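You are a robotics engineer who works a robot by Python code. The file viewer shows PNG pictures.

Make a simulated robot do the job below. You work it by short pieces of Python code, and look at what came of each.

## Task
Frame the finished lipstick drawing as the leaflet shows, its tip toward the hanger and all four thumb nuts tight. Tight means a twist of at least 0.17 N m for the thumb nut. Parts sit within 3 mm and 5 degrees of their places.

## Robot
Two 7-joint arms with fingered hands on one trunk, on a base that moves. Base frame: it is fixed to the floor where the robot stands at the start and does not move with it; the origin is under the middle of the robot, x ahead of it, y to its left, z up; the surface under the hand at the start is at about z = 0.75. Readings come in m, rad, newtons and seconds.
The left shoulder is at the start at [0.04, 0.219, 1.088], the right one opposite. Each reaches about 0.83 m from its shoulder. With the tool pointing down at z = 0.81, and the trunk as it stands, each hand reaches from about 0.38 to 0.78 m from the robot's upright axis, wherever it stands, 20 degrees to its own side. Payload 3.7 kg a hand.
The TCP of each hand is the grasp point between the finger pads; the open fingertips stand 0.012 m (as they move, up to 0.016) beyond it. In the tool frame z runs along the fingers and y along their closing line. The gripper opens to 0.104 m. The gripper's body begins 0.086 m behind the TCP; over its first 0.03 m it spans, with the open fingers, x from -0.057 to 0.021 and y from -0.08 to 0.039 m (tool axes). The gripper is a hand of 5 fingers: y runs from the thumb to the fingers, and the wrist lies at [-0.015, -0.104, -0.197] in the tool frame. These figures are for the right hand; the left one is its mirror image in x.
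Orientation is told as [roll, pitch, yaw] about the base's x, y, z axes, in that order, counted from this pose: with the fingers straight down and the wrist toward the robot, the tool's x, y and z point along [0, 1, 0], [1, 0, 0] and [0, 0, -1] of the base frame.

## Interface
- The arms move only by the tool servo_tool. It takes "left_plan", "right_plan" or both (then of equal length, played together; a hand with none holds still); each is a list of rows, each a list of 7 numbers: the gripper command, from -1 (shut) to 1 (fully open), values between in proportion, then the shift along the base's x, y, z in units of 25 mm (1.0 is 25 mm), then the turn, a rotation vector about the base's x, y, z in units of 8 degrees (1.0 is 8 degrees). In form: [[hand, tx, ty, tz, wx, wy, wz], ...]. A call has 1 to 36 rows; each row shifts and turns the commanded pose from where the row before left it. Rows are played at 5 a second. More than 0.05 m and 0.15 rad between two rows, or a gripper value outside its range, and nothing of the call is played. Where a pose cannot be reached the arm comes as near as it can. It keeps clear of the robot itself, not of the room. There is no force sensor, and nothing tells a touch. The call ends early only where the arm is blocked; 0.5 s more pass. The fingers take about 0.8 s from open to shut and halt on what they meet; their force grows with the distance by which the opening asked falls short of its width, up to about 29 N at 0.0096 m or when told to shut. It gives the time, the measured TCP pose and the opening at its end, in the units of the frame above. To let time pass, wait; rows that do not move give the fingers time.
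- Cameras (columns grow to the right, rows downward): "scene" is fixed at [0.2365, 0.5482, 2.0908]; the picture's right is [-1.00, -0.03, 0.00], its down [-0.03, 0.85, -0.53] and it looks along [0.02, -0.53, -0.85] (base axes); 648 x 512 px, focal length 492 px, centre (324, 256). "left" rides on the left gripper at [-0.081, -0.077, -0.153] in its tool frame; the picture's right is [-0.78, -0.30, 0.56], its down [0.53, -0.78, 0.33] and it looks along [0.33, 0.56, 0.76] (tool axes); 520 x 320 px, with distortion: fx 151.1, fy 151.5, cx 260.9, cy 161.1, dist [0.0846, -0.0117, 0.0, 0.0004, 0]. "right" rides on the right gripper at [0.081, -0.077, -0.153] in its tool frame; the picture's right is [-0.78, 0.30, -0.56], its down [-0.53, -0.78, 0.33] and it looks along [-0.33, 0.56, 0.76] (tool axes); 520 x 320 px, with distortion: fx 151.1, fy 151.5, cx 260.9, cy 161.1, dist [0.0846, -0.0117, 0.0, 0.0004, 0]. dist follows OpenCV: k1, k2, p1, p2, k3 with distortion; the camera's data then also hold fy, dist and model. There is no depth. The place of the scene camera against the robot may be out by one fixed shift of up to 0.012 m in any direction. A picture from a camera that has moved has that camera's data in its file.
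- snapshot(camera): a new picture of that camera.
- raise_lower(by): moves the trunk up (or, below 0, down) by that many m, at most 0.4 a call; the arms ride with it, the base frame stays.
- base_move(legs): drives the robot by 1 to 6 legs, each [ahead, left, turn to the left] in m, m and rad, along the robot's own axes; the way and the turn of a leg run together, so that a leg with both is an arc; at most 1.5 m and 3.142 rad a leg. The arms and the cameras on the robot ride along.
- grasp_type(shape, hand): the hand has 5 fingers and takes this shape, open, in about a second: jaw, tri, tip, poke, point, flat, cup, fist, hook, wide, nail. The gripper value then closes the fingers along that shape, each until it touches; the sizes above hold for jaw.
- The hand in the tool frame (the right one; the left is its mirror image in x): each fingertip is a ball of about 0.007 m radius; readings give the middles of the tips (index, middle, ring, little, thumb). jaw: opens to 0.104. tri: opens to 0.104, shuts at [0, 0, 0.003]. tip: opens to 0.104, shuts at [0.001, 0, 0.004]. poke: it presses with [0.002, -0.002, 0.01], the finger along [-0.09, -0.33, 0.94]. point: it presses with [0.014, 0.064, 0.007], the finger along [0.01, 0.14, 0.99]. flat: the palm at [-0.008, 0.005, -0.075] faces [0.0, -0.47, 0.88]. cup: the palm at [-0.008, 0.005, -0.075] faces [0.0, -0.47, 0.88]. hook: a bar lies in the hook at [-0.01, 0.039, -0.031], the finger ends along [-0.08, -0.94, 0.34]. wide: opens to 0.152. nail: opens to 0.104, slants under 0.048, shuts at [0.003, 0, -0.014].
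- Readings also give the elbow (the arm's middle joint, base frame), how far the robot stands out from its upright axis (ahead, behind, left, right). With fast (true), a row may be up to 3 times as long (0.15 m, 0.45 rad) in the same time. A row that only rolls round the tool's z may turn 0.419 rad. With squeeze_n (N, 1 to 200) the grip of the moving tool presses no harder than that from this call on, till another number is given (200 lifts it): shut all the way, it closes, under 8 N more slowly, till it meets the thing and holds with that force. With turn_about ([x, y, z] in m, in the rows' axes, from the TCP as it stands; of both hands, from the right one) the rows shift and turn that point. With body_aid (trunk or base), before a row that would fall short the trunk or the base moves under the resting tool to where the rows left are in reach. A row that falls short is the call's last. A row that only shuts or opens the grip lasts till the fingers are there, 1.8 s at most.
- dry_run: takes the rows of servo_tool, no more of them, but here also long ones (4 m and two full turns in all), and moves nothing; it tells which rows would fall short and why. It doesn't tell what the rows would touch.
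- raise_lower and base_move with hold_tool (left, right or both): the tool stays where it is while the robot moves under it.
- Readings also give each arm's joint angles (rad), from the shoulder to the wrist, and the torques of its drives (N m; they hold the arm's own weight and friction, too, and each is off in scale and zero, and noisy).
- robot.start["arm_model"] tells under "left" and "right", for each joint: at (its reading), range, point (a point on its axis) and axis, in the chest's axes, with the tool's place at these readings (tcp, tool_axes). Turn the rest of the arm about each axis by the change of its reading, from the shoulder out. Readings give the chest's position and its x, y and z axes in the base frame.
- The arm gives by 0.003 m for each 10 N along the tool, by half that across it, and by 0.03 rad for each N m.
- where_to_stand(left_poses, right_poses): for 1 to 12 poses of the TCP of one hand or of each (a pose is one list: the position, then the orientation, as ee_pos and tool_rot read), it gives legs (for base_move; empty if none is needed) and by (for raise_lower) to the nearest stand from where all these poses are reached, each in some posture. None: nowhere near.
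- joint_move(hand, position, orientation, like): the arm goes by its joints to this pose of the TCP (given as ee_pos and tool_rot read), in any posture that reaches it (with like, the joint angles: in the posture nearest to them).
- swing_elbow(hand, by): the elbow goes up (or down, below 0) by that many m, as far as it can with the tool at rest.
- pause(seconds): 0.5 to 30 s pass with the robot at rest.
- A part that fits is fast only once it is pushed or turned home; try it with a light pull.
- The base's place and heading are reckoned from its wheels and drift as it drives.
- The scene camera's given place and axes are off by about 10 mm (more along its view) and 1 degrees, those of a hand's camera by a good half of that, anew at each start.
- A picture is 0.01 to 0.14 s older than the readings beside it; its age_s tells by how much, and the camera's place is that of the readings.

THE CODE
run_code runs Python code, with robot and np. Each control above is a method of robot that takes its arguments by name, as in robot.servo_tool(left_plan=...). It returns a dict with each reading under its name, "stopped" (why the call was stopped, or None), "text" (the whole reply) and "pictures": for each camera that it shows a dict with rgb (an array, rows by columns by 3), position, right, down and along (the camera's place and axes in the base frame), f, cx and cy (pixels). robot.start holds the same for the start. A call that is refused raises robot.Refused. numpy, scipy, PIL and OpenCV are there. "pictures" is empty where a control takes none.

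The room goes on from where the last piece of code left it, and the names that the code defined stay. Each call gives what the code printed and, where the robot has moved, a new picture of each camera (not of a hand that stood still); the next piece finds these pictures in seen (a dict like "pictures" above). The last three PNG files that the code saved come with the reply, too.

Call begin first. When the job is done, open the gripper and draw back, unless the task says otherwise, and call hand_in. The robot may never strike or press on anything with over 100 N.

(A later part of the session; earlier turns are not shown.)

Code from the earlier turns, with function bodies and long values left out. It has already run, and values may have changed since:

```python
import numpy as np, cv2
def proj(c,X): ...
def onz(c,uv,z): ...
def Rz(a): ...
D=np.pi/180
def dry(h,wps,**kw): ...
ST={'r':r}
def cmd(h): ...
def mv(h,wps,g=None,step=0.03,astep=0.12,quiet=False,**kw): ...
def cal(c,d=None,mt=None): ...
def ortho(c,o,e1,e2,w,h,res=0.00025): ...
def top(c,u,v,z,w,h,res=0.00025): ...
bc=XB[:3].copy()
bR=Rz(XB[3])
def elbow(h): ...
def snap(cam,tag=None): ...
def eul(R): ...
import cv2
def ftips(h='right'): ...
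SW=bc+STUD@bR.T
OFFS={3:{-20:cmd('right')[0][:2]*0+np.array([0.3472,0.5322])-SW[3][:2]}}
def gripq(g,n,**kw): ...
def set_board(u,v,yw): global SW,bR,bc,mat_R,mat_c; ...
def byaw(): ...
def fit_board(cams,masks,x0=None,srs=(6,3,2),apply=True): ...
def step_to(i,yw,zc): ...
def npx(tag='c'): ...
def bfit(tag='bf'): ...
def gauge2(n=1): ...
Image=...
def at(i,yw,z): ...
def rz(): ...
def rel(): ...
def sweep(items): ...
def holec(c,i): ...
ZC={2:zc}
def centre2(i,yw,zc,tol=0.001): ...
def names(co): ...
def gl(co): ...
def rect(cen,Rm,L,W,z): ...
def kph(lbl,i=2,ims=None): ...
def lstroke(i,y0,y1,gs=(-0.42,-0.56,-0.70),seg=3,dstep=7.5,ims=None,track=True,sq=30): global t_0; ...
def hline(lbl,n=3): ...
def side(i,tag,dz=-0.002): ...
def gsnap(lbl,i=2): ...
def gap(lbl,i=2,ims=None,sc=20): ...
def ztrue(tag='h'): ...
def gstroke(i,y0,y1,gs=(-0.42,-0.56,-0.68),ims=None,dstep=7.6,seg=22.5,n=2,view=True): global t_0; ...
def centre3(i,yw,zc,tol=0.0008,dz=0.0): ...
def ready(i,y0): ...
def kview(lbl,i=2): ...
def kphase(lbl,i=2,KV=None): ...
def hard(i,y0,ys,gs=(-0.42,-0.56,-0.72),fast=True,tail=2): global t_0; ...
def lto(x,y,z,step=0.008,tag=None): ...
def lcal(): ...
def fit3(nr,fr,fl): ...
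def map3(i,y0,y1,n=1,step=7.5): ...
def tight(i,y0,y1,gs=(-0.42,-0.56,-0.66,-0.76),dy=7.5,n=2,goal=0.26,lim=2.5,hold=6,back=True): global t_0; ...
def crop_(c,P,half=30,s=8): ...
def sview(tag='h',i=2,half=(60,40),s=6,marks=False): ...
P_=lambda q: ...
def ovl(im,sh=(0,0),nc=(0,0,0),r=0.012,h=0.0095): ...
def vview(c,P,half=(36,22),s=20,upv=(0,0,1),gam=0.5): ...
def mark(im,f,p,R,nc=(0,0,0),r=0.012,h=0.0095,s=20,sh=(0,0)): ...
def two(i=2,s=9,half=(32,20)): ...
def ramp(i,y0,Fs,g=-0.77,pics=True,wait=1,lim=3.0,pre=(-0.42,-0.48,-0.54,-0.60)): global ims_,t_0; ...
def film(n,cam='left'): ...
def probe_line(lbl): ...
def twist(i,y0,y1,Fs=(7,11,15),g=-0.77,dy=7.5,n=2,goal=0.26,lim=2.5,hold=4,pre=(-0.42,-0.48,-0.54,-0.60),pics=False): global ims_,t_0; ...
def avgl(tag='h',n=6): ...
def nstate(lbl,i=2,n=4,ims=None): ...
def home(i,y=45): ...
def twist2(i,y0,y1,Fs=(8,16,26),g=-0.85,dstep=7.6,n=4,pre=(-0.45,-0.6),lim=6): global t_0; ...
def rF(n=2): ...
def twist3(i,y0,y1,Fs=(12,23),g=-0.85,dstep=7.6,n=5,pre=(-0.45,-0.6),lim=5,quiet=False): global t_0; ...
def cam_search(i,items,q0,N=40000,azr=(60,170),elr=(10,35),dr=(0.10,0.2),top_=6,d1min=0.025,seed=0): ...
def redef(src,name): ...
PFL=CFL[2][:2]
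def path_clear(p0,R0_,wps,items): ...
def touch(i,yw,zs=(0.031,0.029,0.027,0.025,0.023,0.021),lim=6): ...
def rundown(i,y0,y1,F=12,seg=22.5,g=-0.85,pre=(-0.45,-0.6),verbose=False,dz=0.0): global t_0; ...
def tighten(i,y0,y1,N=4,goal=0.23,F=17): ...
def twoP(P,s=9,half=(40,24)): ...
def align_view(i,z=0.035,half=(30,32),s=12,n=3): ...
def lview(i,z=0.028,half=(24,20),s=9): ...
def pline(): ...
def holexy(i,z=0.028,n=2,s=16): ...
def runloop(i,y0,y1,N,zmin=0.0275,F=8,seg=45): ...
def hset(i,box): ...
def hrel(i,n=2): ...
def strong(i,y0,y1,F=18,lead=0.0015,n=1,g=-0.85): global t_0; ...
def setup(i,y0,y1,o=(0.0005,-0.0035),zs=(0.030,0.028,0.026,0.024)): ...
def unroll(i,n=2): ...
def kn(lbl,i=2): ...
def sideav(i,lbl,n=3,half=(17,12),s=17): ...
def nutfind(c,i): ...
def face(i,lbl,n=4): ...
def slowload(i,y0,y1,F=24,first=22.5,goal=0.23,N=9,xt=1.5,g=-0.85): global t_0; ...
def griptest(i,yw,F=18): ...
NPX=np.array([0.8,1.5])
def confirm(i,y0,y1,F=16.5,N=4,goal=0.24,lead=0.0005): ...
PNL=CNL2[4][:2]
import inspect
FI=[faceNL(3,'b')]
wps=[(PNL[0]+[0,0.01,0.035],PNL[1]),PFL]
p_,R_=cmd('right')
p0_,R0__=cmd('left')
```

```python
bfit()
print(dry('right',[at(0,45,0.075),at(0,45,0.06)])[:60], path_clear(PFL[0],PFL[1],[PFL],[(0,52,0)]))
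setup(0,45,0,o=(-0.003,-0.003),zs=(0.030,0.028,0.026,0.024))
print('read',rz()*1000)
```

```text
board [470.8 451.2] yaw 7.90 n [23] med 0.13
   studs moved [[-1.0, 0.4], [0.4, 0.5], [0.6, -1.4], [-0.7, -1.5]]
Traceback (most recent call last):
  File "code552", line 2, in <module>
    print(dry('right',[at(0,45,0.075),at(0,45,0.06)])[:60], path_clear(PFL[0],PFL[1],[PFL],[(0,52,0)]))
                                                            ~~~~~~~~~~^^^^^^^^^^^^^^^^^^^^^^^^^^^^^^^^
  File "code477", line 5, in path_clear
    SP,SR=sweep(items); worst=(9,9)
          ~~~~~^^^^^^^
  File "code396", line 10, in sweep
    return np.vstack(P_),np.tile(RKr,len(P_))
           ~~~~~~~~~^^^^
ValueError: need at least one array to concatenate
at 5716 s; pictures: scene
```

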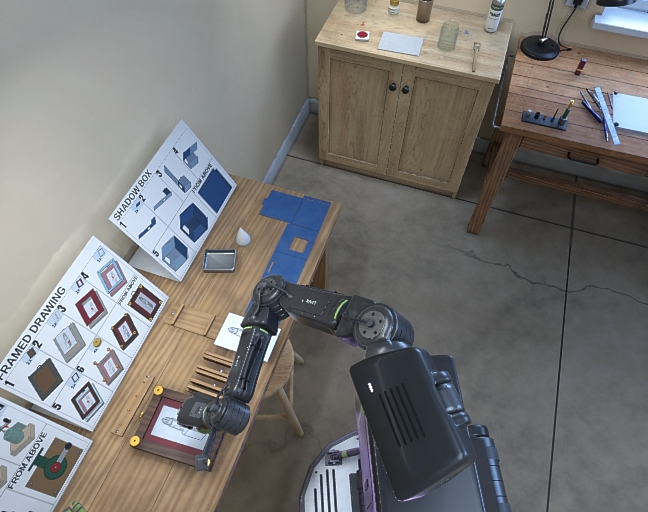

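```python
d_=dry('right',[at(0,45,0.075),at(0,45,0.06)]); c_=path_clear(PFL[0],PFL[1],[PFL],[(0,0,52)]); print(d_[:60],c_)
assert 'every row' in d_ and c_[0]>0.015
setup(0,45,0,o=(-0.003,-0.003),zs=(0.030,0.028,0.026,0.024))
print('read',rz()*1000)
```

```text
every row is in reach
right fingertips at the last pose, as  [0.053 0.025]
baseline sd [0.277 0.364 0.287 0.333 0.069 0.06  0.049]
   cmd 30.0 read 27.2 F [ 0.1 -0.1 -0.5] tipz [3.5 4.1 4.1]
   cmd 28.0 read 27.7 F [0.1 0.6 2.8] tipz [3.5 4.1 3.3]
   cmd 26.0 read 25.7 F [-0.   0.8  6. ] tipz [3.5 4.1 3.3]
ZC 0.031167635295004655
e [[-0.4, -1.9, -1.2, -1.0, -1.4, -2.3, -1.2], [-0.3, -0.3, 0.4, 0.2, 0.3, 0.4, -0.3]] read [28.0, 28.2, 28.4, 29.5, 30.0, 29.1, 29.5]
e [[0.3, 0.6, 0.5, 0.3, 1.3, 1.3, 1.0], [-0.6, -0.8, -1.6, -1.9, -1.0, -0.4, -0.6]] read [29.1, 29.2, 29.2, 27.8, 28.2, 28.4, 28.5]
{45.0: [-1.5, -3.5], 37.5: [-1.5, -3.5], 30.0: [-1.7, -3.6], 22.5: [-1.4, -3.4], 15.0: [-1.6, -3.2], 7.5: [-1.5, -3.1], 0.0: [-1.6, -3.1]}
read 28.4714275712451
at 5764 s; pictures: scene, right
```

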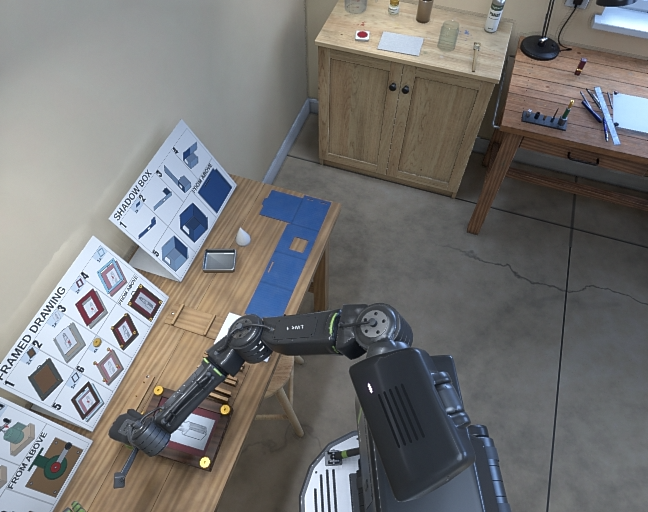

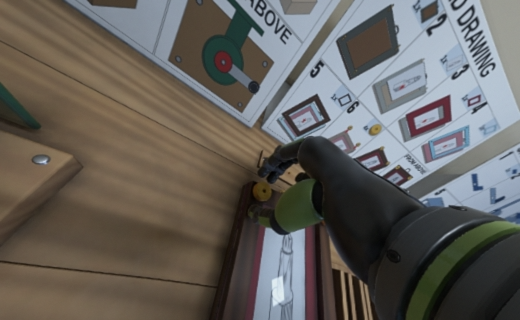

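```python
ZC[0]=0.0307
r_=strong(0,45,7.5,F=16.5,lead=0.0005,n=1); print('read',rz()*1000)
```

```text
end shut [1.4 2.1] Mz 0.04 th 0.5| Mz 0.16 th -5.1 nut [-1.1  1.3] ix [ 9. 12.] mid [-9. 14.] F [ 2. -0. -1.]| open Mz 0.05
read 27.671427571245076
at 5775 s; pictures: scene, right
```

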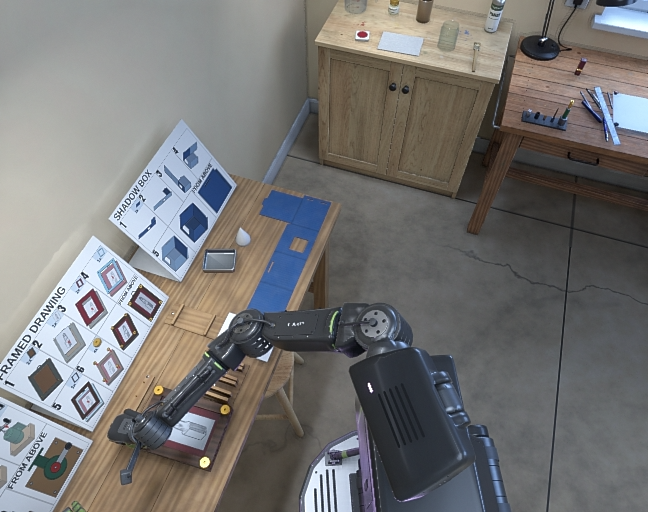

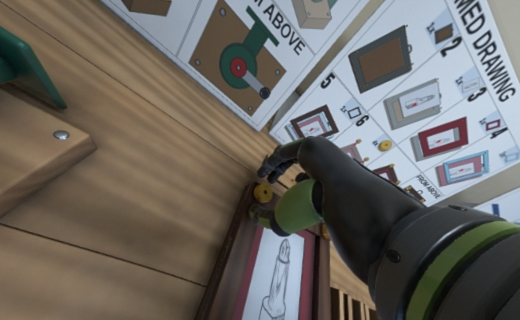

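```python
r_=strong(0,45,7.5,F=17.5,lead=0.0005,n=2); print('read',rz()*1000)
```

```text
end shut [2.2 2.4] Mz 0.07 th -0.1| Mz 0.18 th -3.9 nut [-1.5  2.5] ix [10. 13.] mid [-9. 16.] F [-1.  0. -2.]| Mz 0.22 th -2.4 nut [-1.   2.6] ix [10. 13.] mid [-9. 16.] F [-0.  1. -2.]| open Mz -0.01
read 27.971427571245155
at 5786 s; pictures: scene
```

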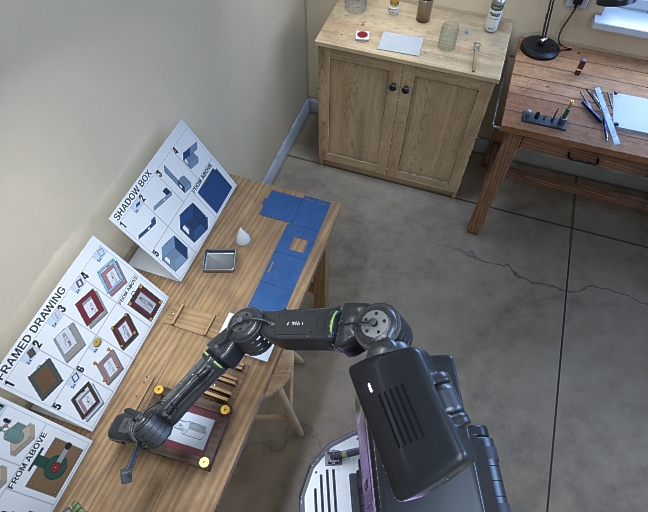

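```python
r_=strong(0,45,3.75,F=18.5,lead=0.0005,n=1); print('read',rz()*1000)
```

```text
end shut [1.  1.5] Mz -0.02 th -1.3| Mz 0.04 th -2.7 nut [-0.8  1.4] ix [ 9. 12.] mid [-9. 14.] F [-2. -0.  1.]| open Mz -0.09
read 26.971427571245155
at 5799 s; pictures: scene, right
```

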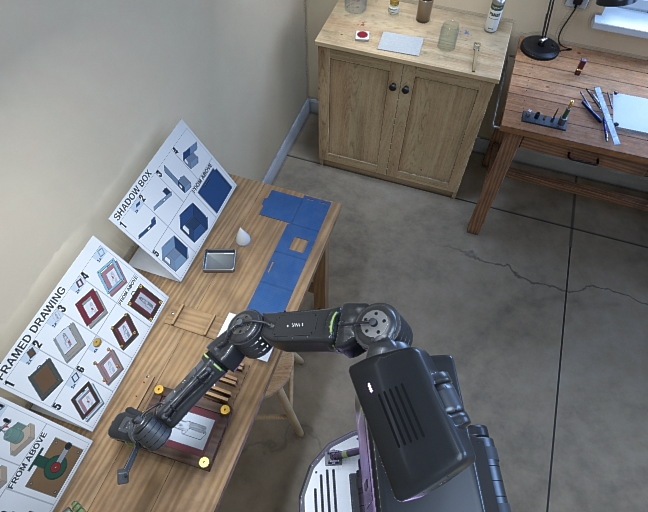

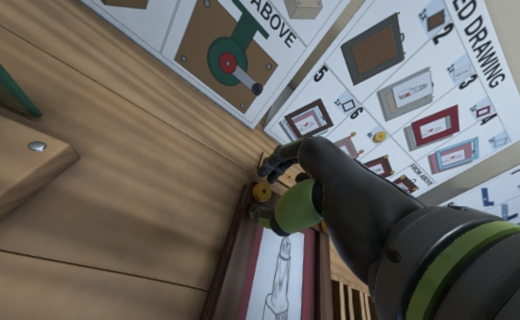

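```python
ZC[0]=0.0313
step_to(0,7.5,ZC[0]); print('read',rz()*1000)
c_=avgl('n',4); dv_=c_['position']-SW[0]-[0,0,0.022]; print(np.round(c_['position'],3),np.linalg.norm(dv_),np.degrees(np.arctan2(dv_[1],dv_[0])))
IM=[sideav(0,'a',n=6,half=(22,16),s=18)]
Image.fromarray(IM[0]).save('/tmp/a.png')
```

```text
read 27.37142757124511
[0.351 0.689 0.915] 0.28831593979995607 142.48833625903407
at 5799 s; pictures: scene, right, a.png
```

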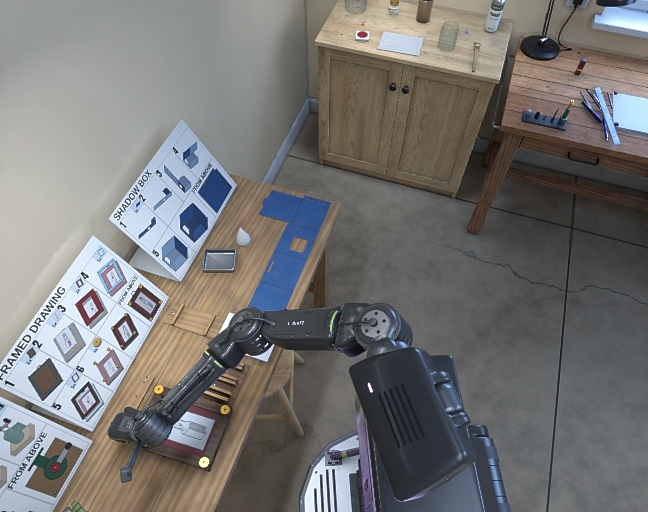

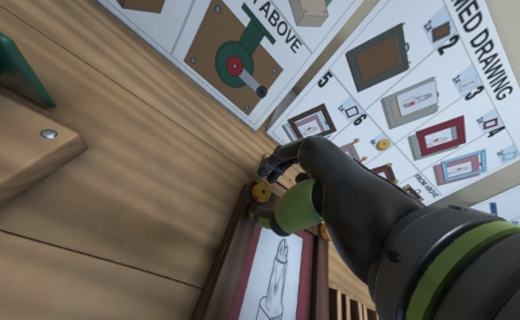

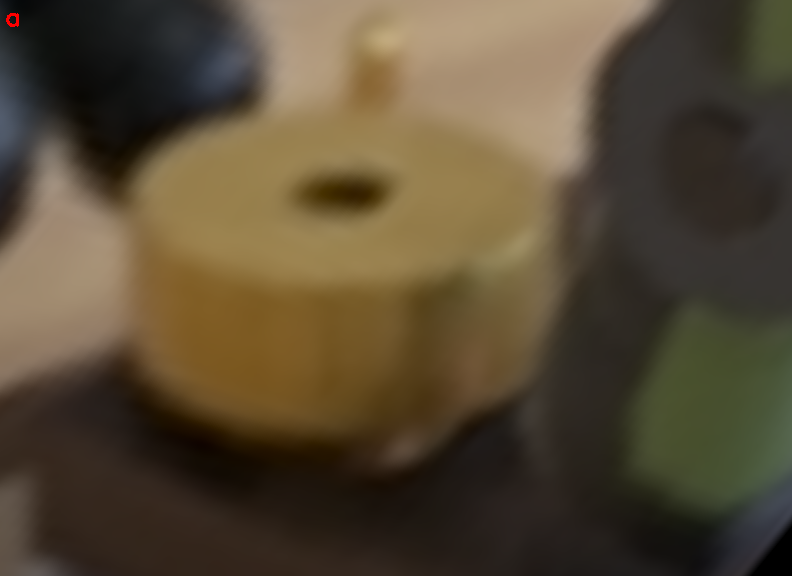

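```python
r_=confirm(0,45,7.5,F=17.5,N=3,goal=0.24,lead=0.0005)
```

```text
lost shut [0.1 1.8] Mz 0.02 th 0.2| Mz 0.15 th 3.6 nut [-9.6  5.7] ix [8. 6.] mid [-8. 19.] F [-3. -2. -1.]| open Mz 0.12
      read 52.9
[0.15]
at 5811 s; pictures: scene, right
```

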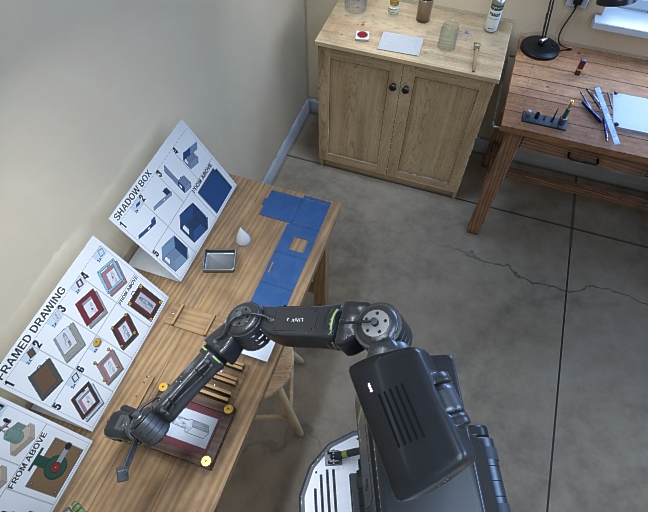

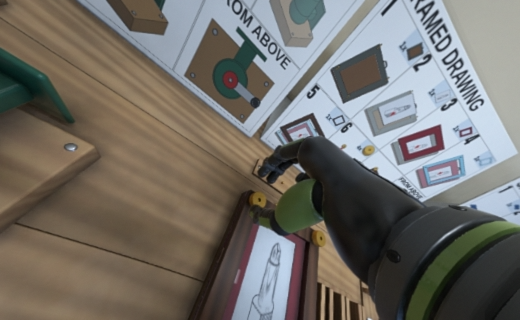

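```python
mv('right',[at(0,7.5,0.085)],step=0.012,quiet=True)
old_=SW.copy(); bfit(); bfit(); print(bc, np.hypot(bc[0]-0.4426,bc[1]-0.4673))
cs_=cal('bfs'); 
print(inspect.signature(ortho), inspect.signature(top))
```

```text
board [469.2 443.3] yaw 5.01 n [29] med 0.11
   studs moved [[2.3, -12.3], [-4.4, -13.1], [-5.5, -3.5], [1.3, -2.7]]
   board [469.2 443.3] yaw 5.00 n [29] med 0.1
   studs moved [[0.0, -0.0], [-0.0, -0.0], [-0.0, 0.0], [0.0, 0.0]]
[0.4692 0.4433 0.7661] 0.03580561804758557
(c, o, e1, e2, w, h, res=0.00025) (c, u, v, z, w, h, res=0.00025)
at 5812 s; pictures: scene, right
```

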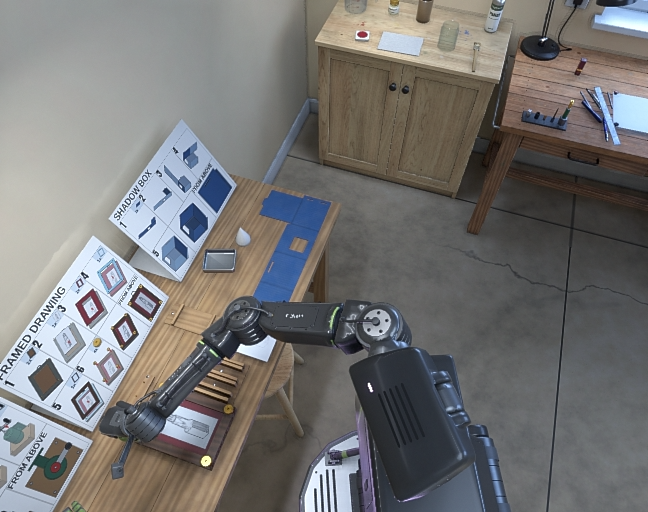

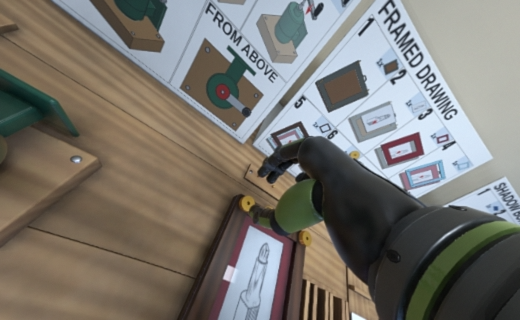

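```python
sw_=SW.copy(); SW[3,:2]+=[-0.025,0.022]; c_=path_clear(PFL[0],PFL[1],[PFL],[(3,0,8)]); SW[:]=sw_
d_=dry('right',[at(3,0,0.085),at(3,0,0.06)]); print(d_[:40],c_,{k:np.round(v*1000,1).tolist() for k,v in OFFS[3].items()})
assert 'every row' in d_ and c_[0]>0.02
mv('right',[at(3,0,0.085),at(3,0,0.06)],step=0.015,astep=0.1,quiet=True)
print(ready(3,0),'read',rz()*1000)
```

```text
every row is in reach
right fingertips a [0.057 0.025] {45.0: [3.3, -7.6], 37.5: [3.5, -7.8], 30.0: [3.5, -7.2], 22.5: [3.7, -7.6], 15.0: [3.4, -7.3], 7.5: [3.5, -7.4], 0.0: [3.5, -7.0]}
[1.2981 1.2308] read 28.271427571245123
at 5820 s; pictures: scene, right
```

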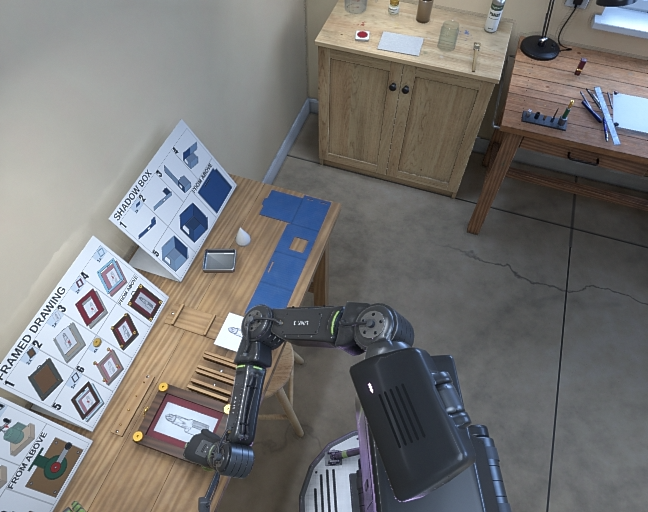

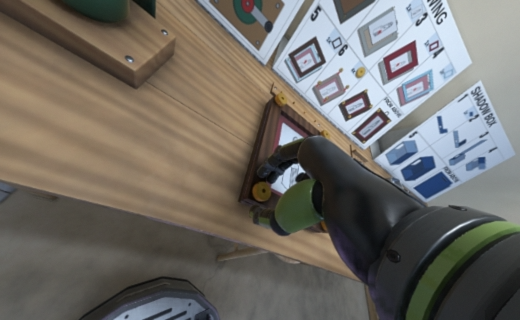

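```python
for g_ in (-0.45,-0.6): gripq(g_,1,squeeze_n=3)
gripq(-0.85,1,squeeze_n=8)
print('shut',npx()[0],np.round(ftips()[[0,1,4]]*1000,1).tolist(),rz()*1000)
for k in range(3):
    p_,R_=cmd('right'); mv('right',[(p_+[-0.0075,0.007,0],R_)],step=0.004,quiet=True)
    n_=npx()[0]; print(k,np.round(n_,1),np.round(gauge2(),2),'%.1f'%(rz()*1000))
    if np.hypot(*n_)>7 or ST['r']['stopped']: break
rel()
p_,R_=cmd('right'); mv('right',[(p_+[0,0,0.055],R_)],step=0.01,quiet=True)
```

```text
shut [1.0206 2.0316] [[8.8, 15.5, 2.6], [-7.2, 15.9, 3.6], [0.8, -15.9, 1.8]] 28.171427571245133
0 [0.7 3.4] [ 2.37 -3.86  1.22  0.    0.01  0.08] 27.8
1 [0.5 3.8] [ 1.52 -4.45 -0.2   0.    0.   -0.02] 29.0
2 [0.4 3.5] [ 2.07 -3.79  0.43  0.    0.01  0.09] 28.1
at 5829 s; pictures: scene, right
```

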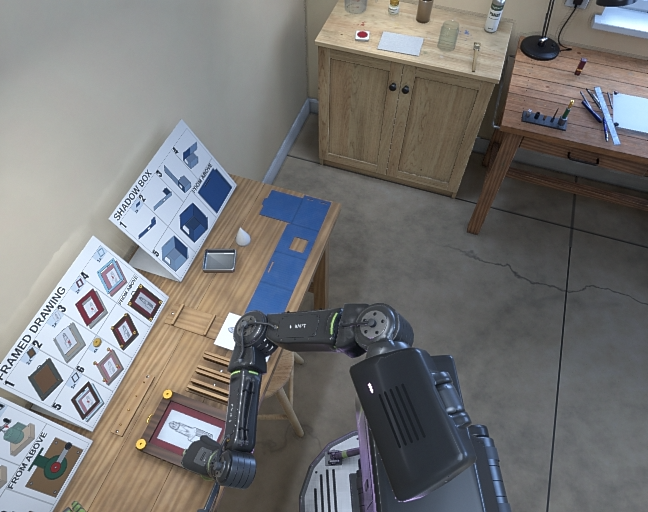

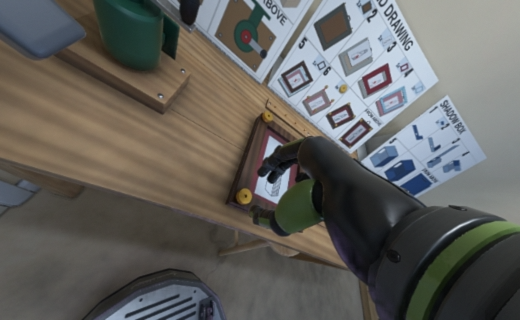

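```python
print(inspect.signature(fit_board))
bfit(); bfit(); bfit(); print(bc, np.hypot(bc[0]-0.4426,bc[1]-0.4673))
cs_=cal('bfs'); im_=Image.fromarray(np.asarray(cs_['rgb']).astype(np.uint8)).crop((110,370,270,490)).resize((1280,960),Image.BICUBIC)
from PIL import ImageDraw
dr_=ImageDraw.Draw(im_)
for q_ in proj(cs_,SW+[0,0,0.027]):
    x_,y_=(q_[0]+0.5-110)*8,(q_[1]+0.5-370)*8; dr_.ellipse((x_-5,y_-5,x_+5,y_+5),outline=(255,0,0),width=2)
im_.save('/tmp/a.png')
```

```text
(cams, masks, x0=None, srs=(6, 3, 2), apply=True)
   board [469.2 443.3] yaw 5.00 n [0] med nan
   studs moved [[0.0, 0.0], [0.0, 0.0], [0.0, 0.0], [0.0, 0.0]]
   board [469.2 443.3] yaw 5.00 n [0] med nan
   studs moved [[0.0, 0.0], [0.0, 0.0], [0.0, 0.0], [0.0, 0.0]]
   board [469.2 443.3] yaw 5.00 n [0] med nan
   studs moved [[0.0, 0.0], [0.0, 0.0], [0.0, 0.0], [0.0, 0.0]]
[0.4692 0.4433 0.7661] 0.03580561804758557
at 5829 s; pictures: a.png
```

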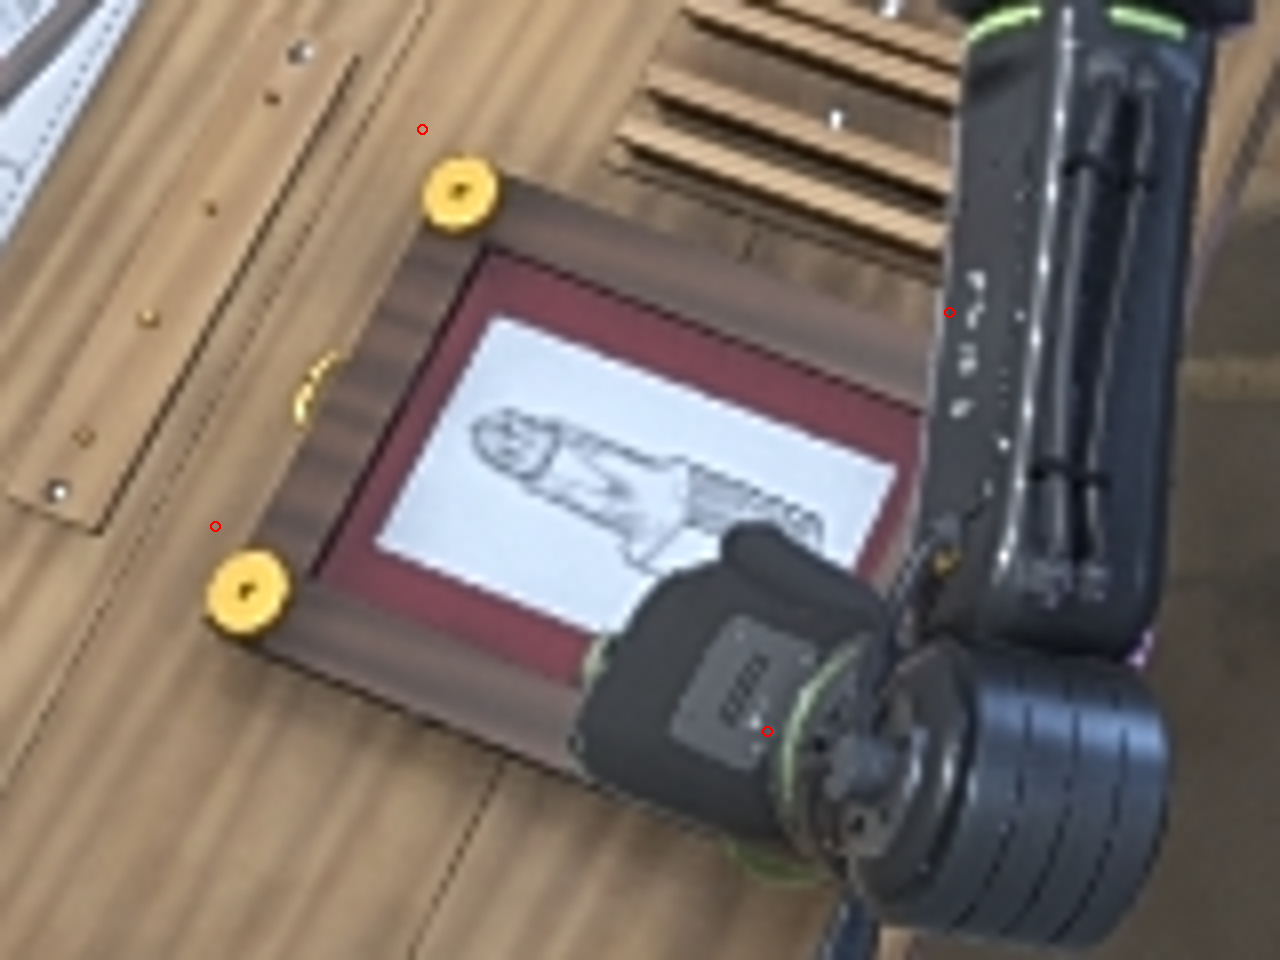

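```python
px_=np.array([[248/8+110-0.5,590/8+370-0.5],[459/8+110-0.5,190/8+370-0.5]])
print([onz(cs_,q_,bc[2]+0.027) for q_ in px_], byaw, bR)
```

```text
(c, uv, z)
[array([[0.5381, 0.5308, 0.7931]]), array([[0.548 , 0.397 , 0.7931]])] <function byaw at 0x7f6901976e80> [[ 0.9962 -0.0872  0.    ]
 [ 0.0872  0.9962  0.    ]
 [ 0.      0.      1.    ]]
at 5829 s; pictures: none, as the robot has not moved
```

```python
yw_=np.arctan2(0.548-0.5381,0.5308-0.397); cen_=np.array([0.543,0.464])-0.0958*np.array([np.cos(yw_),np.sin(yw_)])
set_board(cen_[0],cen_[1],yw_); bfit(); bfit(); print(bc, np.hypot(bc[0]-0.4426,bc[1]-0.4673), SW)
```

```text
board [447.3 458. ] yaw 3.34 n [33] med 0.12
   studs moved [[1.0, -0.3], [-1.1, -0.5], [-1.3, 2.5], [0.8, 2.6]]
   board [447.3 458. ] yaw 3.34 n [33] med 0.12
   studs moved [[-0.0, -0.0], [-0.0, -0.0], [-0.0, 0.0], [-0.0, 0.0]]
[0.4473 0.458  0.7661] 0.010441742761121264 [[0.5389 0.531  0.7661]
 [0.5468 0.3962 0.7661]
 [0.3557 0.385  0.7661]
 [0.3479 0.5198 0.7661]]
at 5829 s; pictures: none, as the robot has not moved
```

```python
d_=dry('right',[at(0,45,0.075),at(0,45,0.06)]); c_=path_clear(PFL[0],PFL[1],[PFL],[(0,0,52)]); print(d_[:22],c_)
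assert 'every row' in d_ and c_[0]>0.015
setup(0,45,0,o=(-0.0015,-0.0033),zs=(0.030,0.028,0.026))
print('read',rz()*1000)
```

```text
every row is in reach
 [0.057 0.025]
baseline sd [0.365 0.363 0.295 0.366 0.058 0.072 0.041]
   cmd 30.0 read 28.3 F [0.3 0.3 0.4] tipz [3.4 3.3 3.1]
   cmd 28.0 read 25.9 F [0.1 0.1 0.9] tipz [3.4 3.3 3.1]
   cmd 26.0 read 25.5 F [0.3 1.5 5.4] tipz [3.4 3.3 3.1]
ZC 0.030883493798091993
e [[-0.9, -1.0, -0.8, -0.9, -0.4, -0.5, -0.3], [1.3, 1.6, 1.3, 1.7, 1.2, 1.3, 1.5]] read [29.5, 29.6, 29.8, 29.6, 29.2, 28.3, 29.0]
e [[1.1, 1.4, 0.2, 0.1, 0.5, 0.5, -0.9], [-0.8, 0.3, -0.6, -0.2, 0.1, -0.3, -0.6]] read [28.0, 27.6, 28.1, 27.8, 29.3, 29.7, 29.1]
{45.0: [-2.4, -2.5], 37.5: [-2.5, -2.6], 30.0: [-2.7, -2.4], 22.5: [-2.7, -2.6], 15.0: [-2.6, -2.5], 7.5: [-2.6, -2.6], 0.0: [-2.7, -2.7]}
read 29.071427571245145
at 5874 s; pictures: scene, right
```

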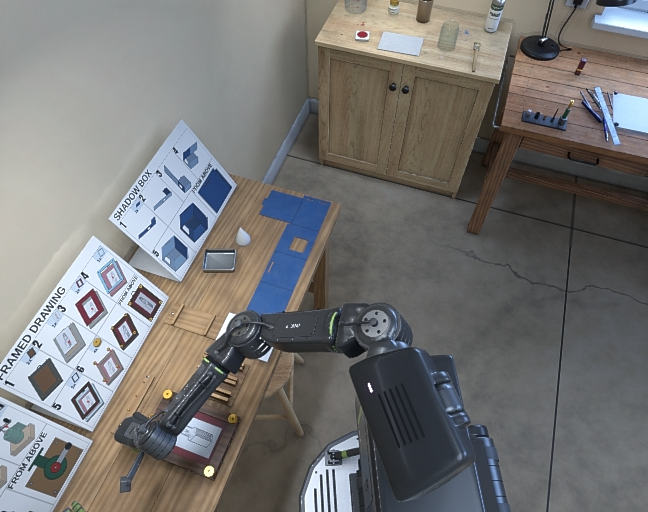

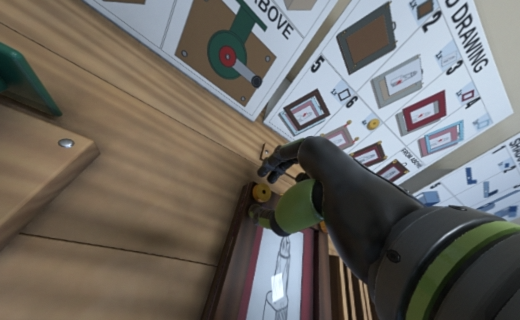

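```python
print(NPX); NPX=type(NPX)((1.4,1.5)) if not isinstance(NPX,np.ndarray) else np.array([1.4,1.5])
ZC[0]=0.0305
r_=confirm(0,45,7.5,F=17,N=2,goal=0.23,lead=0.0003)
```

```text
[0.8 1.5]
end shut [1.1 1.2] Mz 0.03 th 0.8| Mz 0.21 th -2.8 nut [-4.5  2.7] ix [ 9. 10.] mid [-9. 17.] F [-2. -1.  0.]| open Mz 0.02
      read 28.3
end shut [1.8 1.5] Mz 0.04 th -0.1| Mz 0.25 th -6.4 nut [-0.8  0.9] ix [10. 14.] mid [-8. 15.] F [-1. -2. -1.]| open Mz 0.07
      read 29.6
[0.21 0.25]
at 5895 s; pictures: scene, right
```

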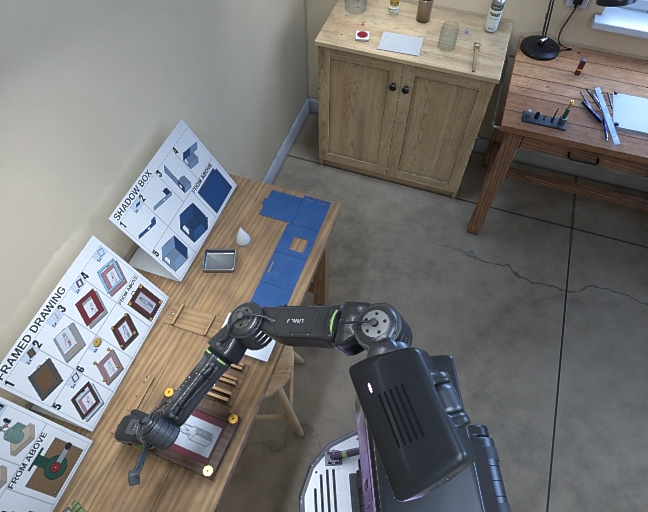

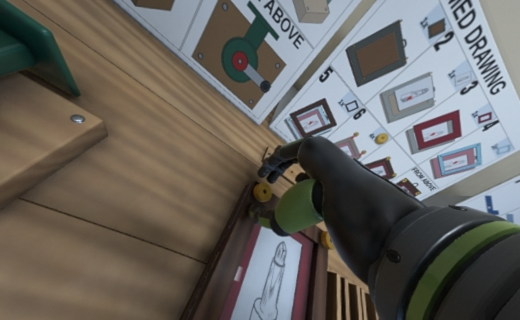

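```python
mv('right',[at(0,7.5,0.08)],step=0.012,quiet=True)
bfit()
print({k:np.round(v*1000,1).tolist() for k,v in OFFS[1].items()})
d_=dry('right',[at(1,45,0.075),at(1,45,0.06),at(1,52.5,0.035),at(1,0,0.03)]); print(d_[:200])
```

```text
board [450.2 455.1] yaw 1.66 n [29] med 0.1
   studs moved [[4.9, -5.6], [1.0, -5.8], [0.7, -0.1], [4.7, 0.0]]
{37.5: [-0.4, -0.2], 30.0: [-1.0, -0.1], 22.5: [-1.0, -0.2], 15.0: [-1.9, -0.3], 7.5: [-2.7, -0.4], 0.0: [-3.0, -0.2], -7.5: [-3.1, 0.0]}
every row is in reach
right fingertips at the last pose, as now bent (base frame): [[0.677, 0.164, 0.791], [0.67, 0.149, 0.791], [0.633, 0.146, 0.851], [0.628, 0.136, 0.857], [0.626, 0.176, 0.791]]
at 5897 s; pictures: scene, right
```

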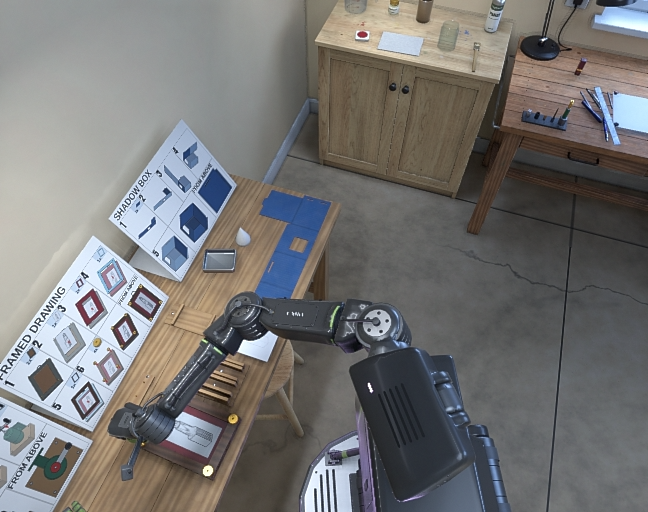

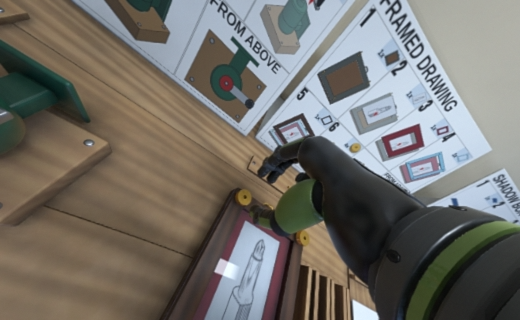

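```python
setup(1,37.5,-7.5,o=(-0.0015,-0.0008),zs=(0.030,0.028,0.026))
print('read',rz()*1000)
```

```text
baseline sd [0.43  0.353 0.254 0.281 0.052 0.053 0.046]
   cmd 30.0 read 29.3 F [0.4 0.8 1.2] tipz [3.3 3.9 2.8]
   cmd 28.0 read 26.2 F [0.5 0.5 0.7] tipz [3.3 3.9 2.8]
   cmd 26.0 read 26.0 F [-0.   0.3  2. ] tipz [3.3 3.9 2.8]
ZC 0.0255
e [[4.1, 4.2, 2.8, 2.1, 0.9, 0.3, 0.4], [-0.0, 0.6, 0.6, 0.9, -1.6, -1.6, -2.1]] read [23.7, 25.0, 25.2, 25.0, 26.3, 25.4, 25.1]
e [[-1.0, 0.6, 0.3, 0.8, 0.5, 0.8, 1.0], [0.0, 0.2, 0.6, 1.5, 1.1, 0.3, 0.1]] read [25.3, 24.8, 25.1, 25.4, 26.4, 27.0, 26.8]
{37.5: [1.2, -3.1], 30.0: [0.9, -2.9], 22.5: [0.6, -2.3], 15.0: [-0.5, -2.8], 7.5: [-1.3, -3.6], 0.0: [-1.8, -4.9], -7.5: [-1.9, -5.2]}
read 26.771427571245177
at 5943 s; pictures: scene, right
```

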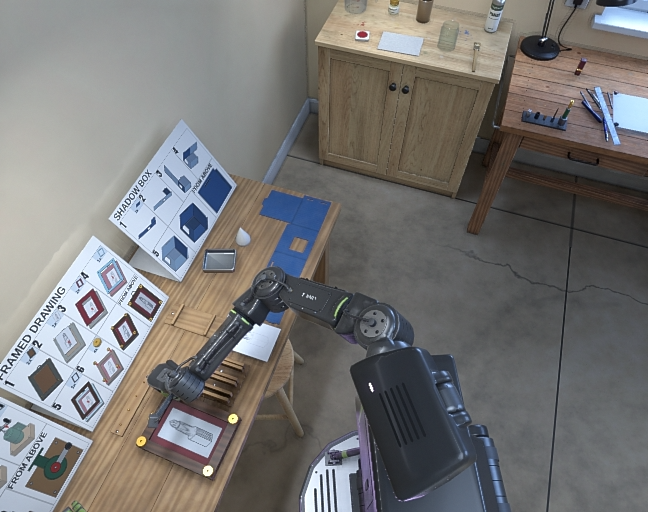

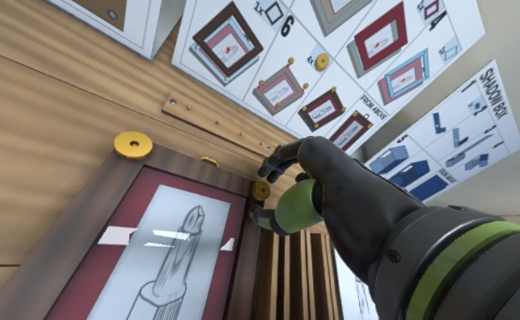

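```python
ZC[1]=0.0297
step_to(1,-7.5,0.033)
map3(1,37.5,-7.5,2)
print('read',rz()*1000)
```

```text
e [[-2.0, -1.9, -2.1, -1.3, -0.3, 0.6, -0.5], [0.0, -0.6, -0.9, -0.9, 1.1, 0.8, 1.6]] read [26.6, 27.6, 28.7, 27.1, 27.9, 27.5, 27.6]
e [[0.2, 1.1, -0.2, 0.4, 0.2, -0.5, -0.3], [0.3, 0.1, 1.0, 0.1, -0.2, -0.5, 1.1]] read [27.8, 27.5, 27.9, 28.5, 28.0, 28.1, 25.8]
{37.5: [-0.4, -3.3], 30.0: [-0.9, -3.1], 22.5: [-1.0, -2.9], 15.0: [-1.7, -2.9], 7.5: [-1.6, -3.4], 0.0: [-2.0, -3.7], -7.5: [-2.1, -3.8]}
read 25.771427571245177
at 5958 s; pictures: scene
```

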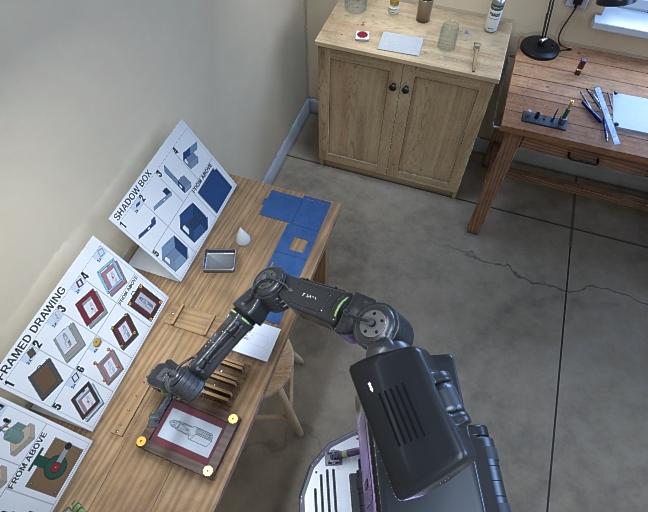

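```python
ZC[1]=0.0302
r_=confirm(1,37.5,0,F=17,N=2,goal=0.23,lead=0.0003)
```

```text
end shut [2.9 1.3] Mz 0.06 th 0.8| Mz 0.16 th -6.0 nut [3.1 1. ] ix [10. 14.] mid [-9. 12.] F [ 1. -2. -2.]| open Mz 0.07
      read 28.1
end shut [2.2 3.3] Mz 0.04 th -0.5| Mz 0.20 th -6.0 nut [3.5 2.3] ix [10. 15.] mid [-9. 14.] F [2. 1. 0.]| open Mz 0.08
      read 28.1
[0.16 0.2 ]
at 5983 s; pictures: scene, right
```

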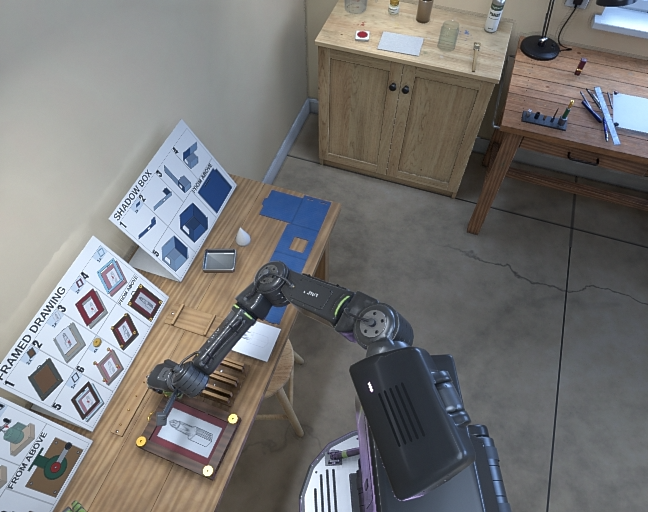

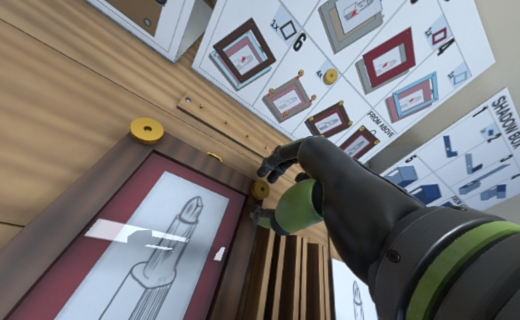

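```python
NPX=np.array([0.6,1.5])
r_=strong(1,37.5,-7.5,F=18,lead=0.0012,n=1); print('read',rz()*1000)
```

```text
end shut [1.1 1.1] Mz 0.04 th -0.4| Mz 0.12 th -5.6 nut [1.6 0.9] ix [10. 14.] mid [-8. 13.] F [ 3. -2. -1.]| open Mz 0.07
read 28.971427571245158
at 5995 s; pictures: scene, right
```

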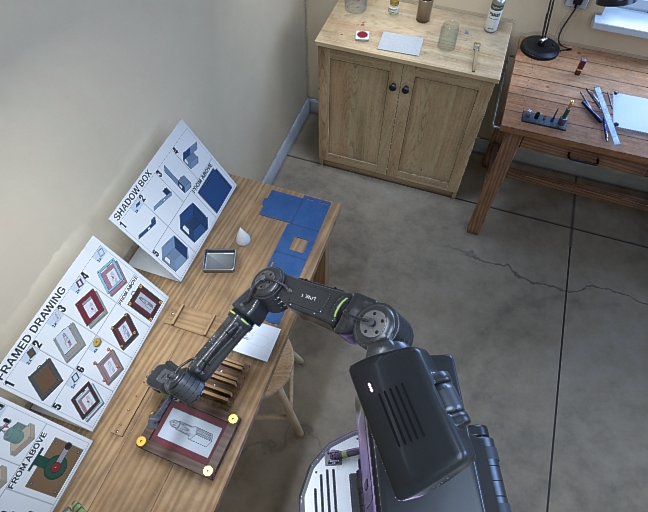

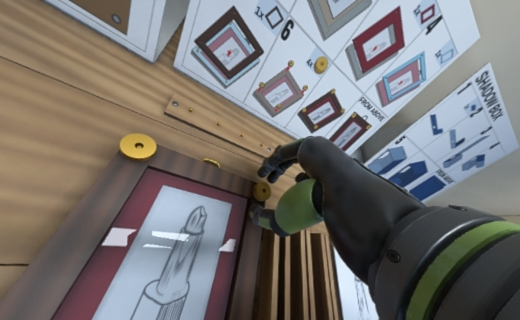

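```python
r_=strong(1,37.5,-3.75,F=18,lead=0.0035,n=1); print('read',rz()*1000)
```

```text
lost shut [-0.7  2.2] Mz 0.09 th 0.3| Mz 0.03 th 9.4 nut [ -5.5 -16.7] ix [8. 9.] mid [-9. 11.] F [ 1. -3. -1.]| open Mz 0.10
read 53.171427571245154
at 6008 s; pictures: scene, right
```

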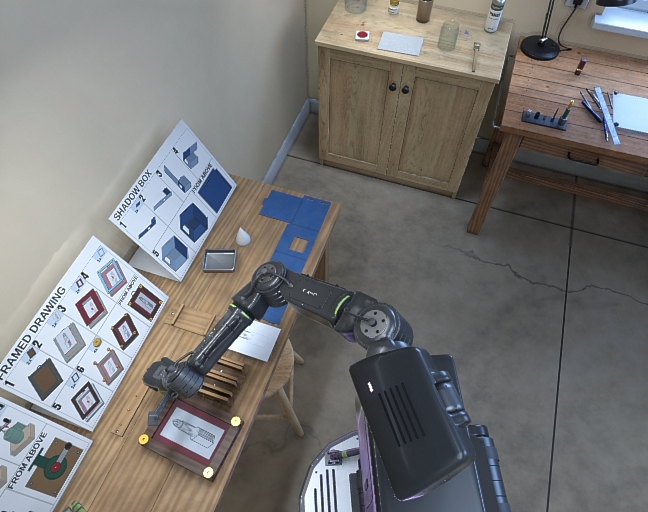

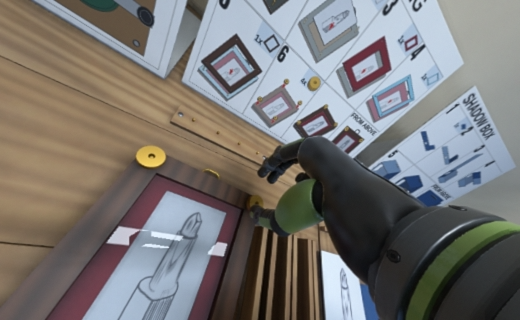

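```python
mv('right',[at(1,-3.75,0.08)],step=0.012,quiet=True)
def nutfit():
    snap('scene','nf'); c=cal('nf'); im=np.asarray(c['rgb']).astype(np.float32); out=[]
    yl=((im[...,0]>200)&(im[...,1]>160)&(im[...,2]<0.72*im[...,1])).astype(np.uint8); n_,lab,st,ce=cv2.connectedComponentsWithStats(yl)
    for i in range(4):
        q=proj(c,SW[i:i+1]+[0,0,0.025])[0]; d=np.hypot(*(ce-q).T); d[st[:,4]<35]=99; d[0]=99; k=d.argmin()
        if d[k]<22: out.append((i,onz(c,ce[k],bc[2]+0.025)[0][:2]))
    A_=np.array([SW[i][:2] for i,_ in out]); B__=np.array([p for _,p in out]); a0,b0=A_.mean(0),B__.mean(0); Hh=(A_-a0).T@(B__-b0); th=np.arctan2(Hh[0,1]-Hh[1,0],Hh[0,0]+Hh[1,1]); Rk=Rz(th)[:2,:2]; cen=b0+Rk@(bc[:2]-a0)
    print('nuts',[i for i,_ in out],np.round(cen,4),'yaw %.1f'%((byaw()+th)/D)); return cen,byaw()+th
cen_,yw_=nutfit(); set_board(cen_[0],cen_[1],yw_); bfit(); print(bc,np.hypot(bc[0]-0.4426,bc[1]-0.4673))
```

```text
nuts [0] [0.4459 0.4489] yaw 1.7
   board [443.8 453.3] yaw -1.12 n [39] med 0.1
   studs moved [[1.2, -0.2], [-5.4, -0.3], [-5.4, 9.0], [1.1, 9.1]]
[0.4438 0.4533 0.7661] 0.014003302075138486
at 6009 s; pictures: scene, right
```

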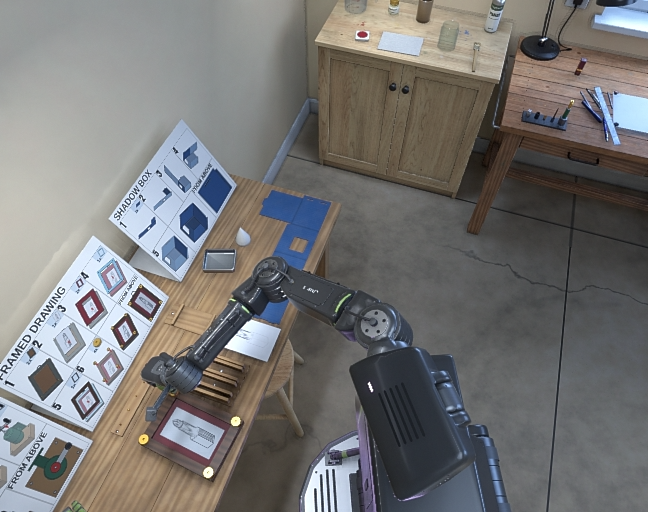

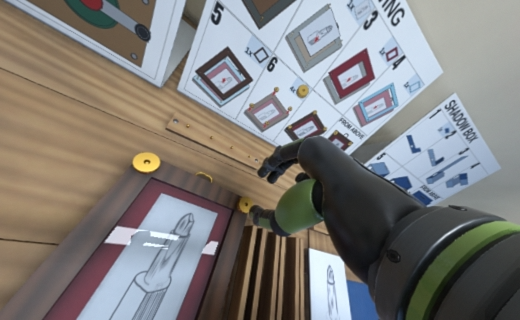

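```python
NPX=np.array([1.5,1.5])
for kk,v in {37.5: [-0.4, -3.3], 30.0: [-0.9, -3.1], 22.5: [-1.0, -2.9], 15.0: [-1.7, -2.9], 7.5: [-1.6, -3.4], 0.0: [-2.0, -3.7], -7.5: [-2.1, -3.8]}.items(): OFFS[1][kk]=np.array(v)/1000
mv('right',[at(1,37.5,0.075),at(1,37.5,0.06)],step=0.015,astep=0.1,quiet=True)
print(ready(1,37.5),'read',rz()*1000)
r_=strong(1,37.5,-3.75,F=17.5,lead=0.0018,n=1); print('read',rz()*1000)
```

```text
[2.0228 1.4449] read 28.57142757124509
end shut [2.8 1.4] Mz 0.02 th -1.3| Mz 0.23 th -5.0 nut [-0.2  1.5] ix [ 9. 13.] mid [-8. 16.] F [-0.  1. -2.]| open Mz 0.07
read 27.771427571245177
at 6026 s; pictures: scene, right
```

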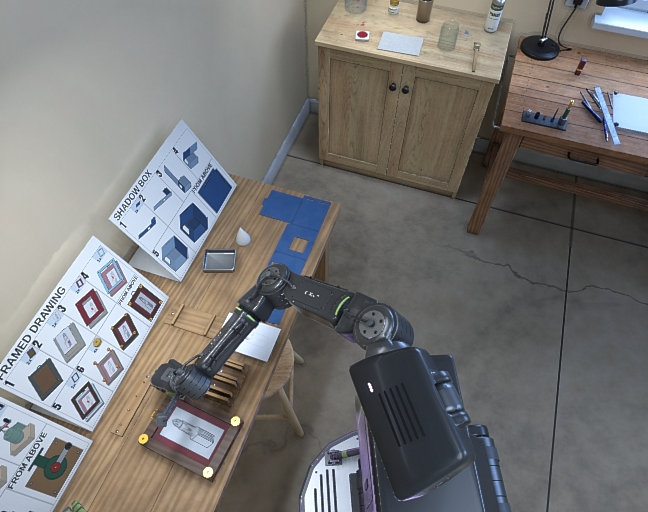

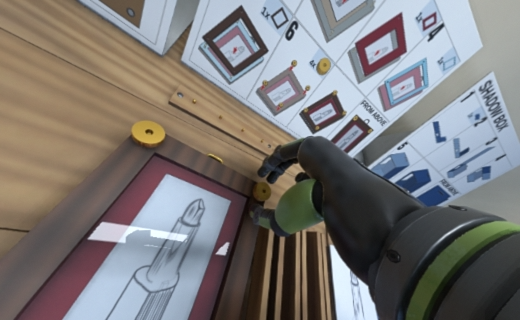

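```python
r_=strong(1,37.5,-7.5,F=20,lead=0.0018,n=1); print('read',rz()*1000)
```

```text
end shut [2.9 3.4] Mz -0.02 th -1.4| Mz 0.26 th -1.5 nut [5.2 2.5] ix [ 8. 16.] mid [-9. 11.] F [ 3.  0. -1.]| open Mz -0.03
read 29.171427571245133
at 6038 s; pictures: scene, right
```

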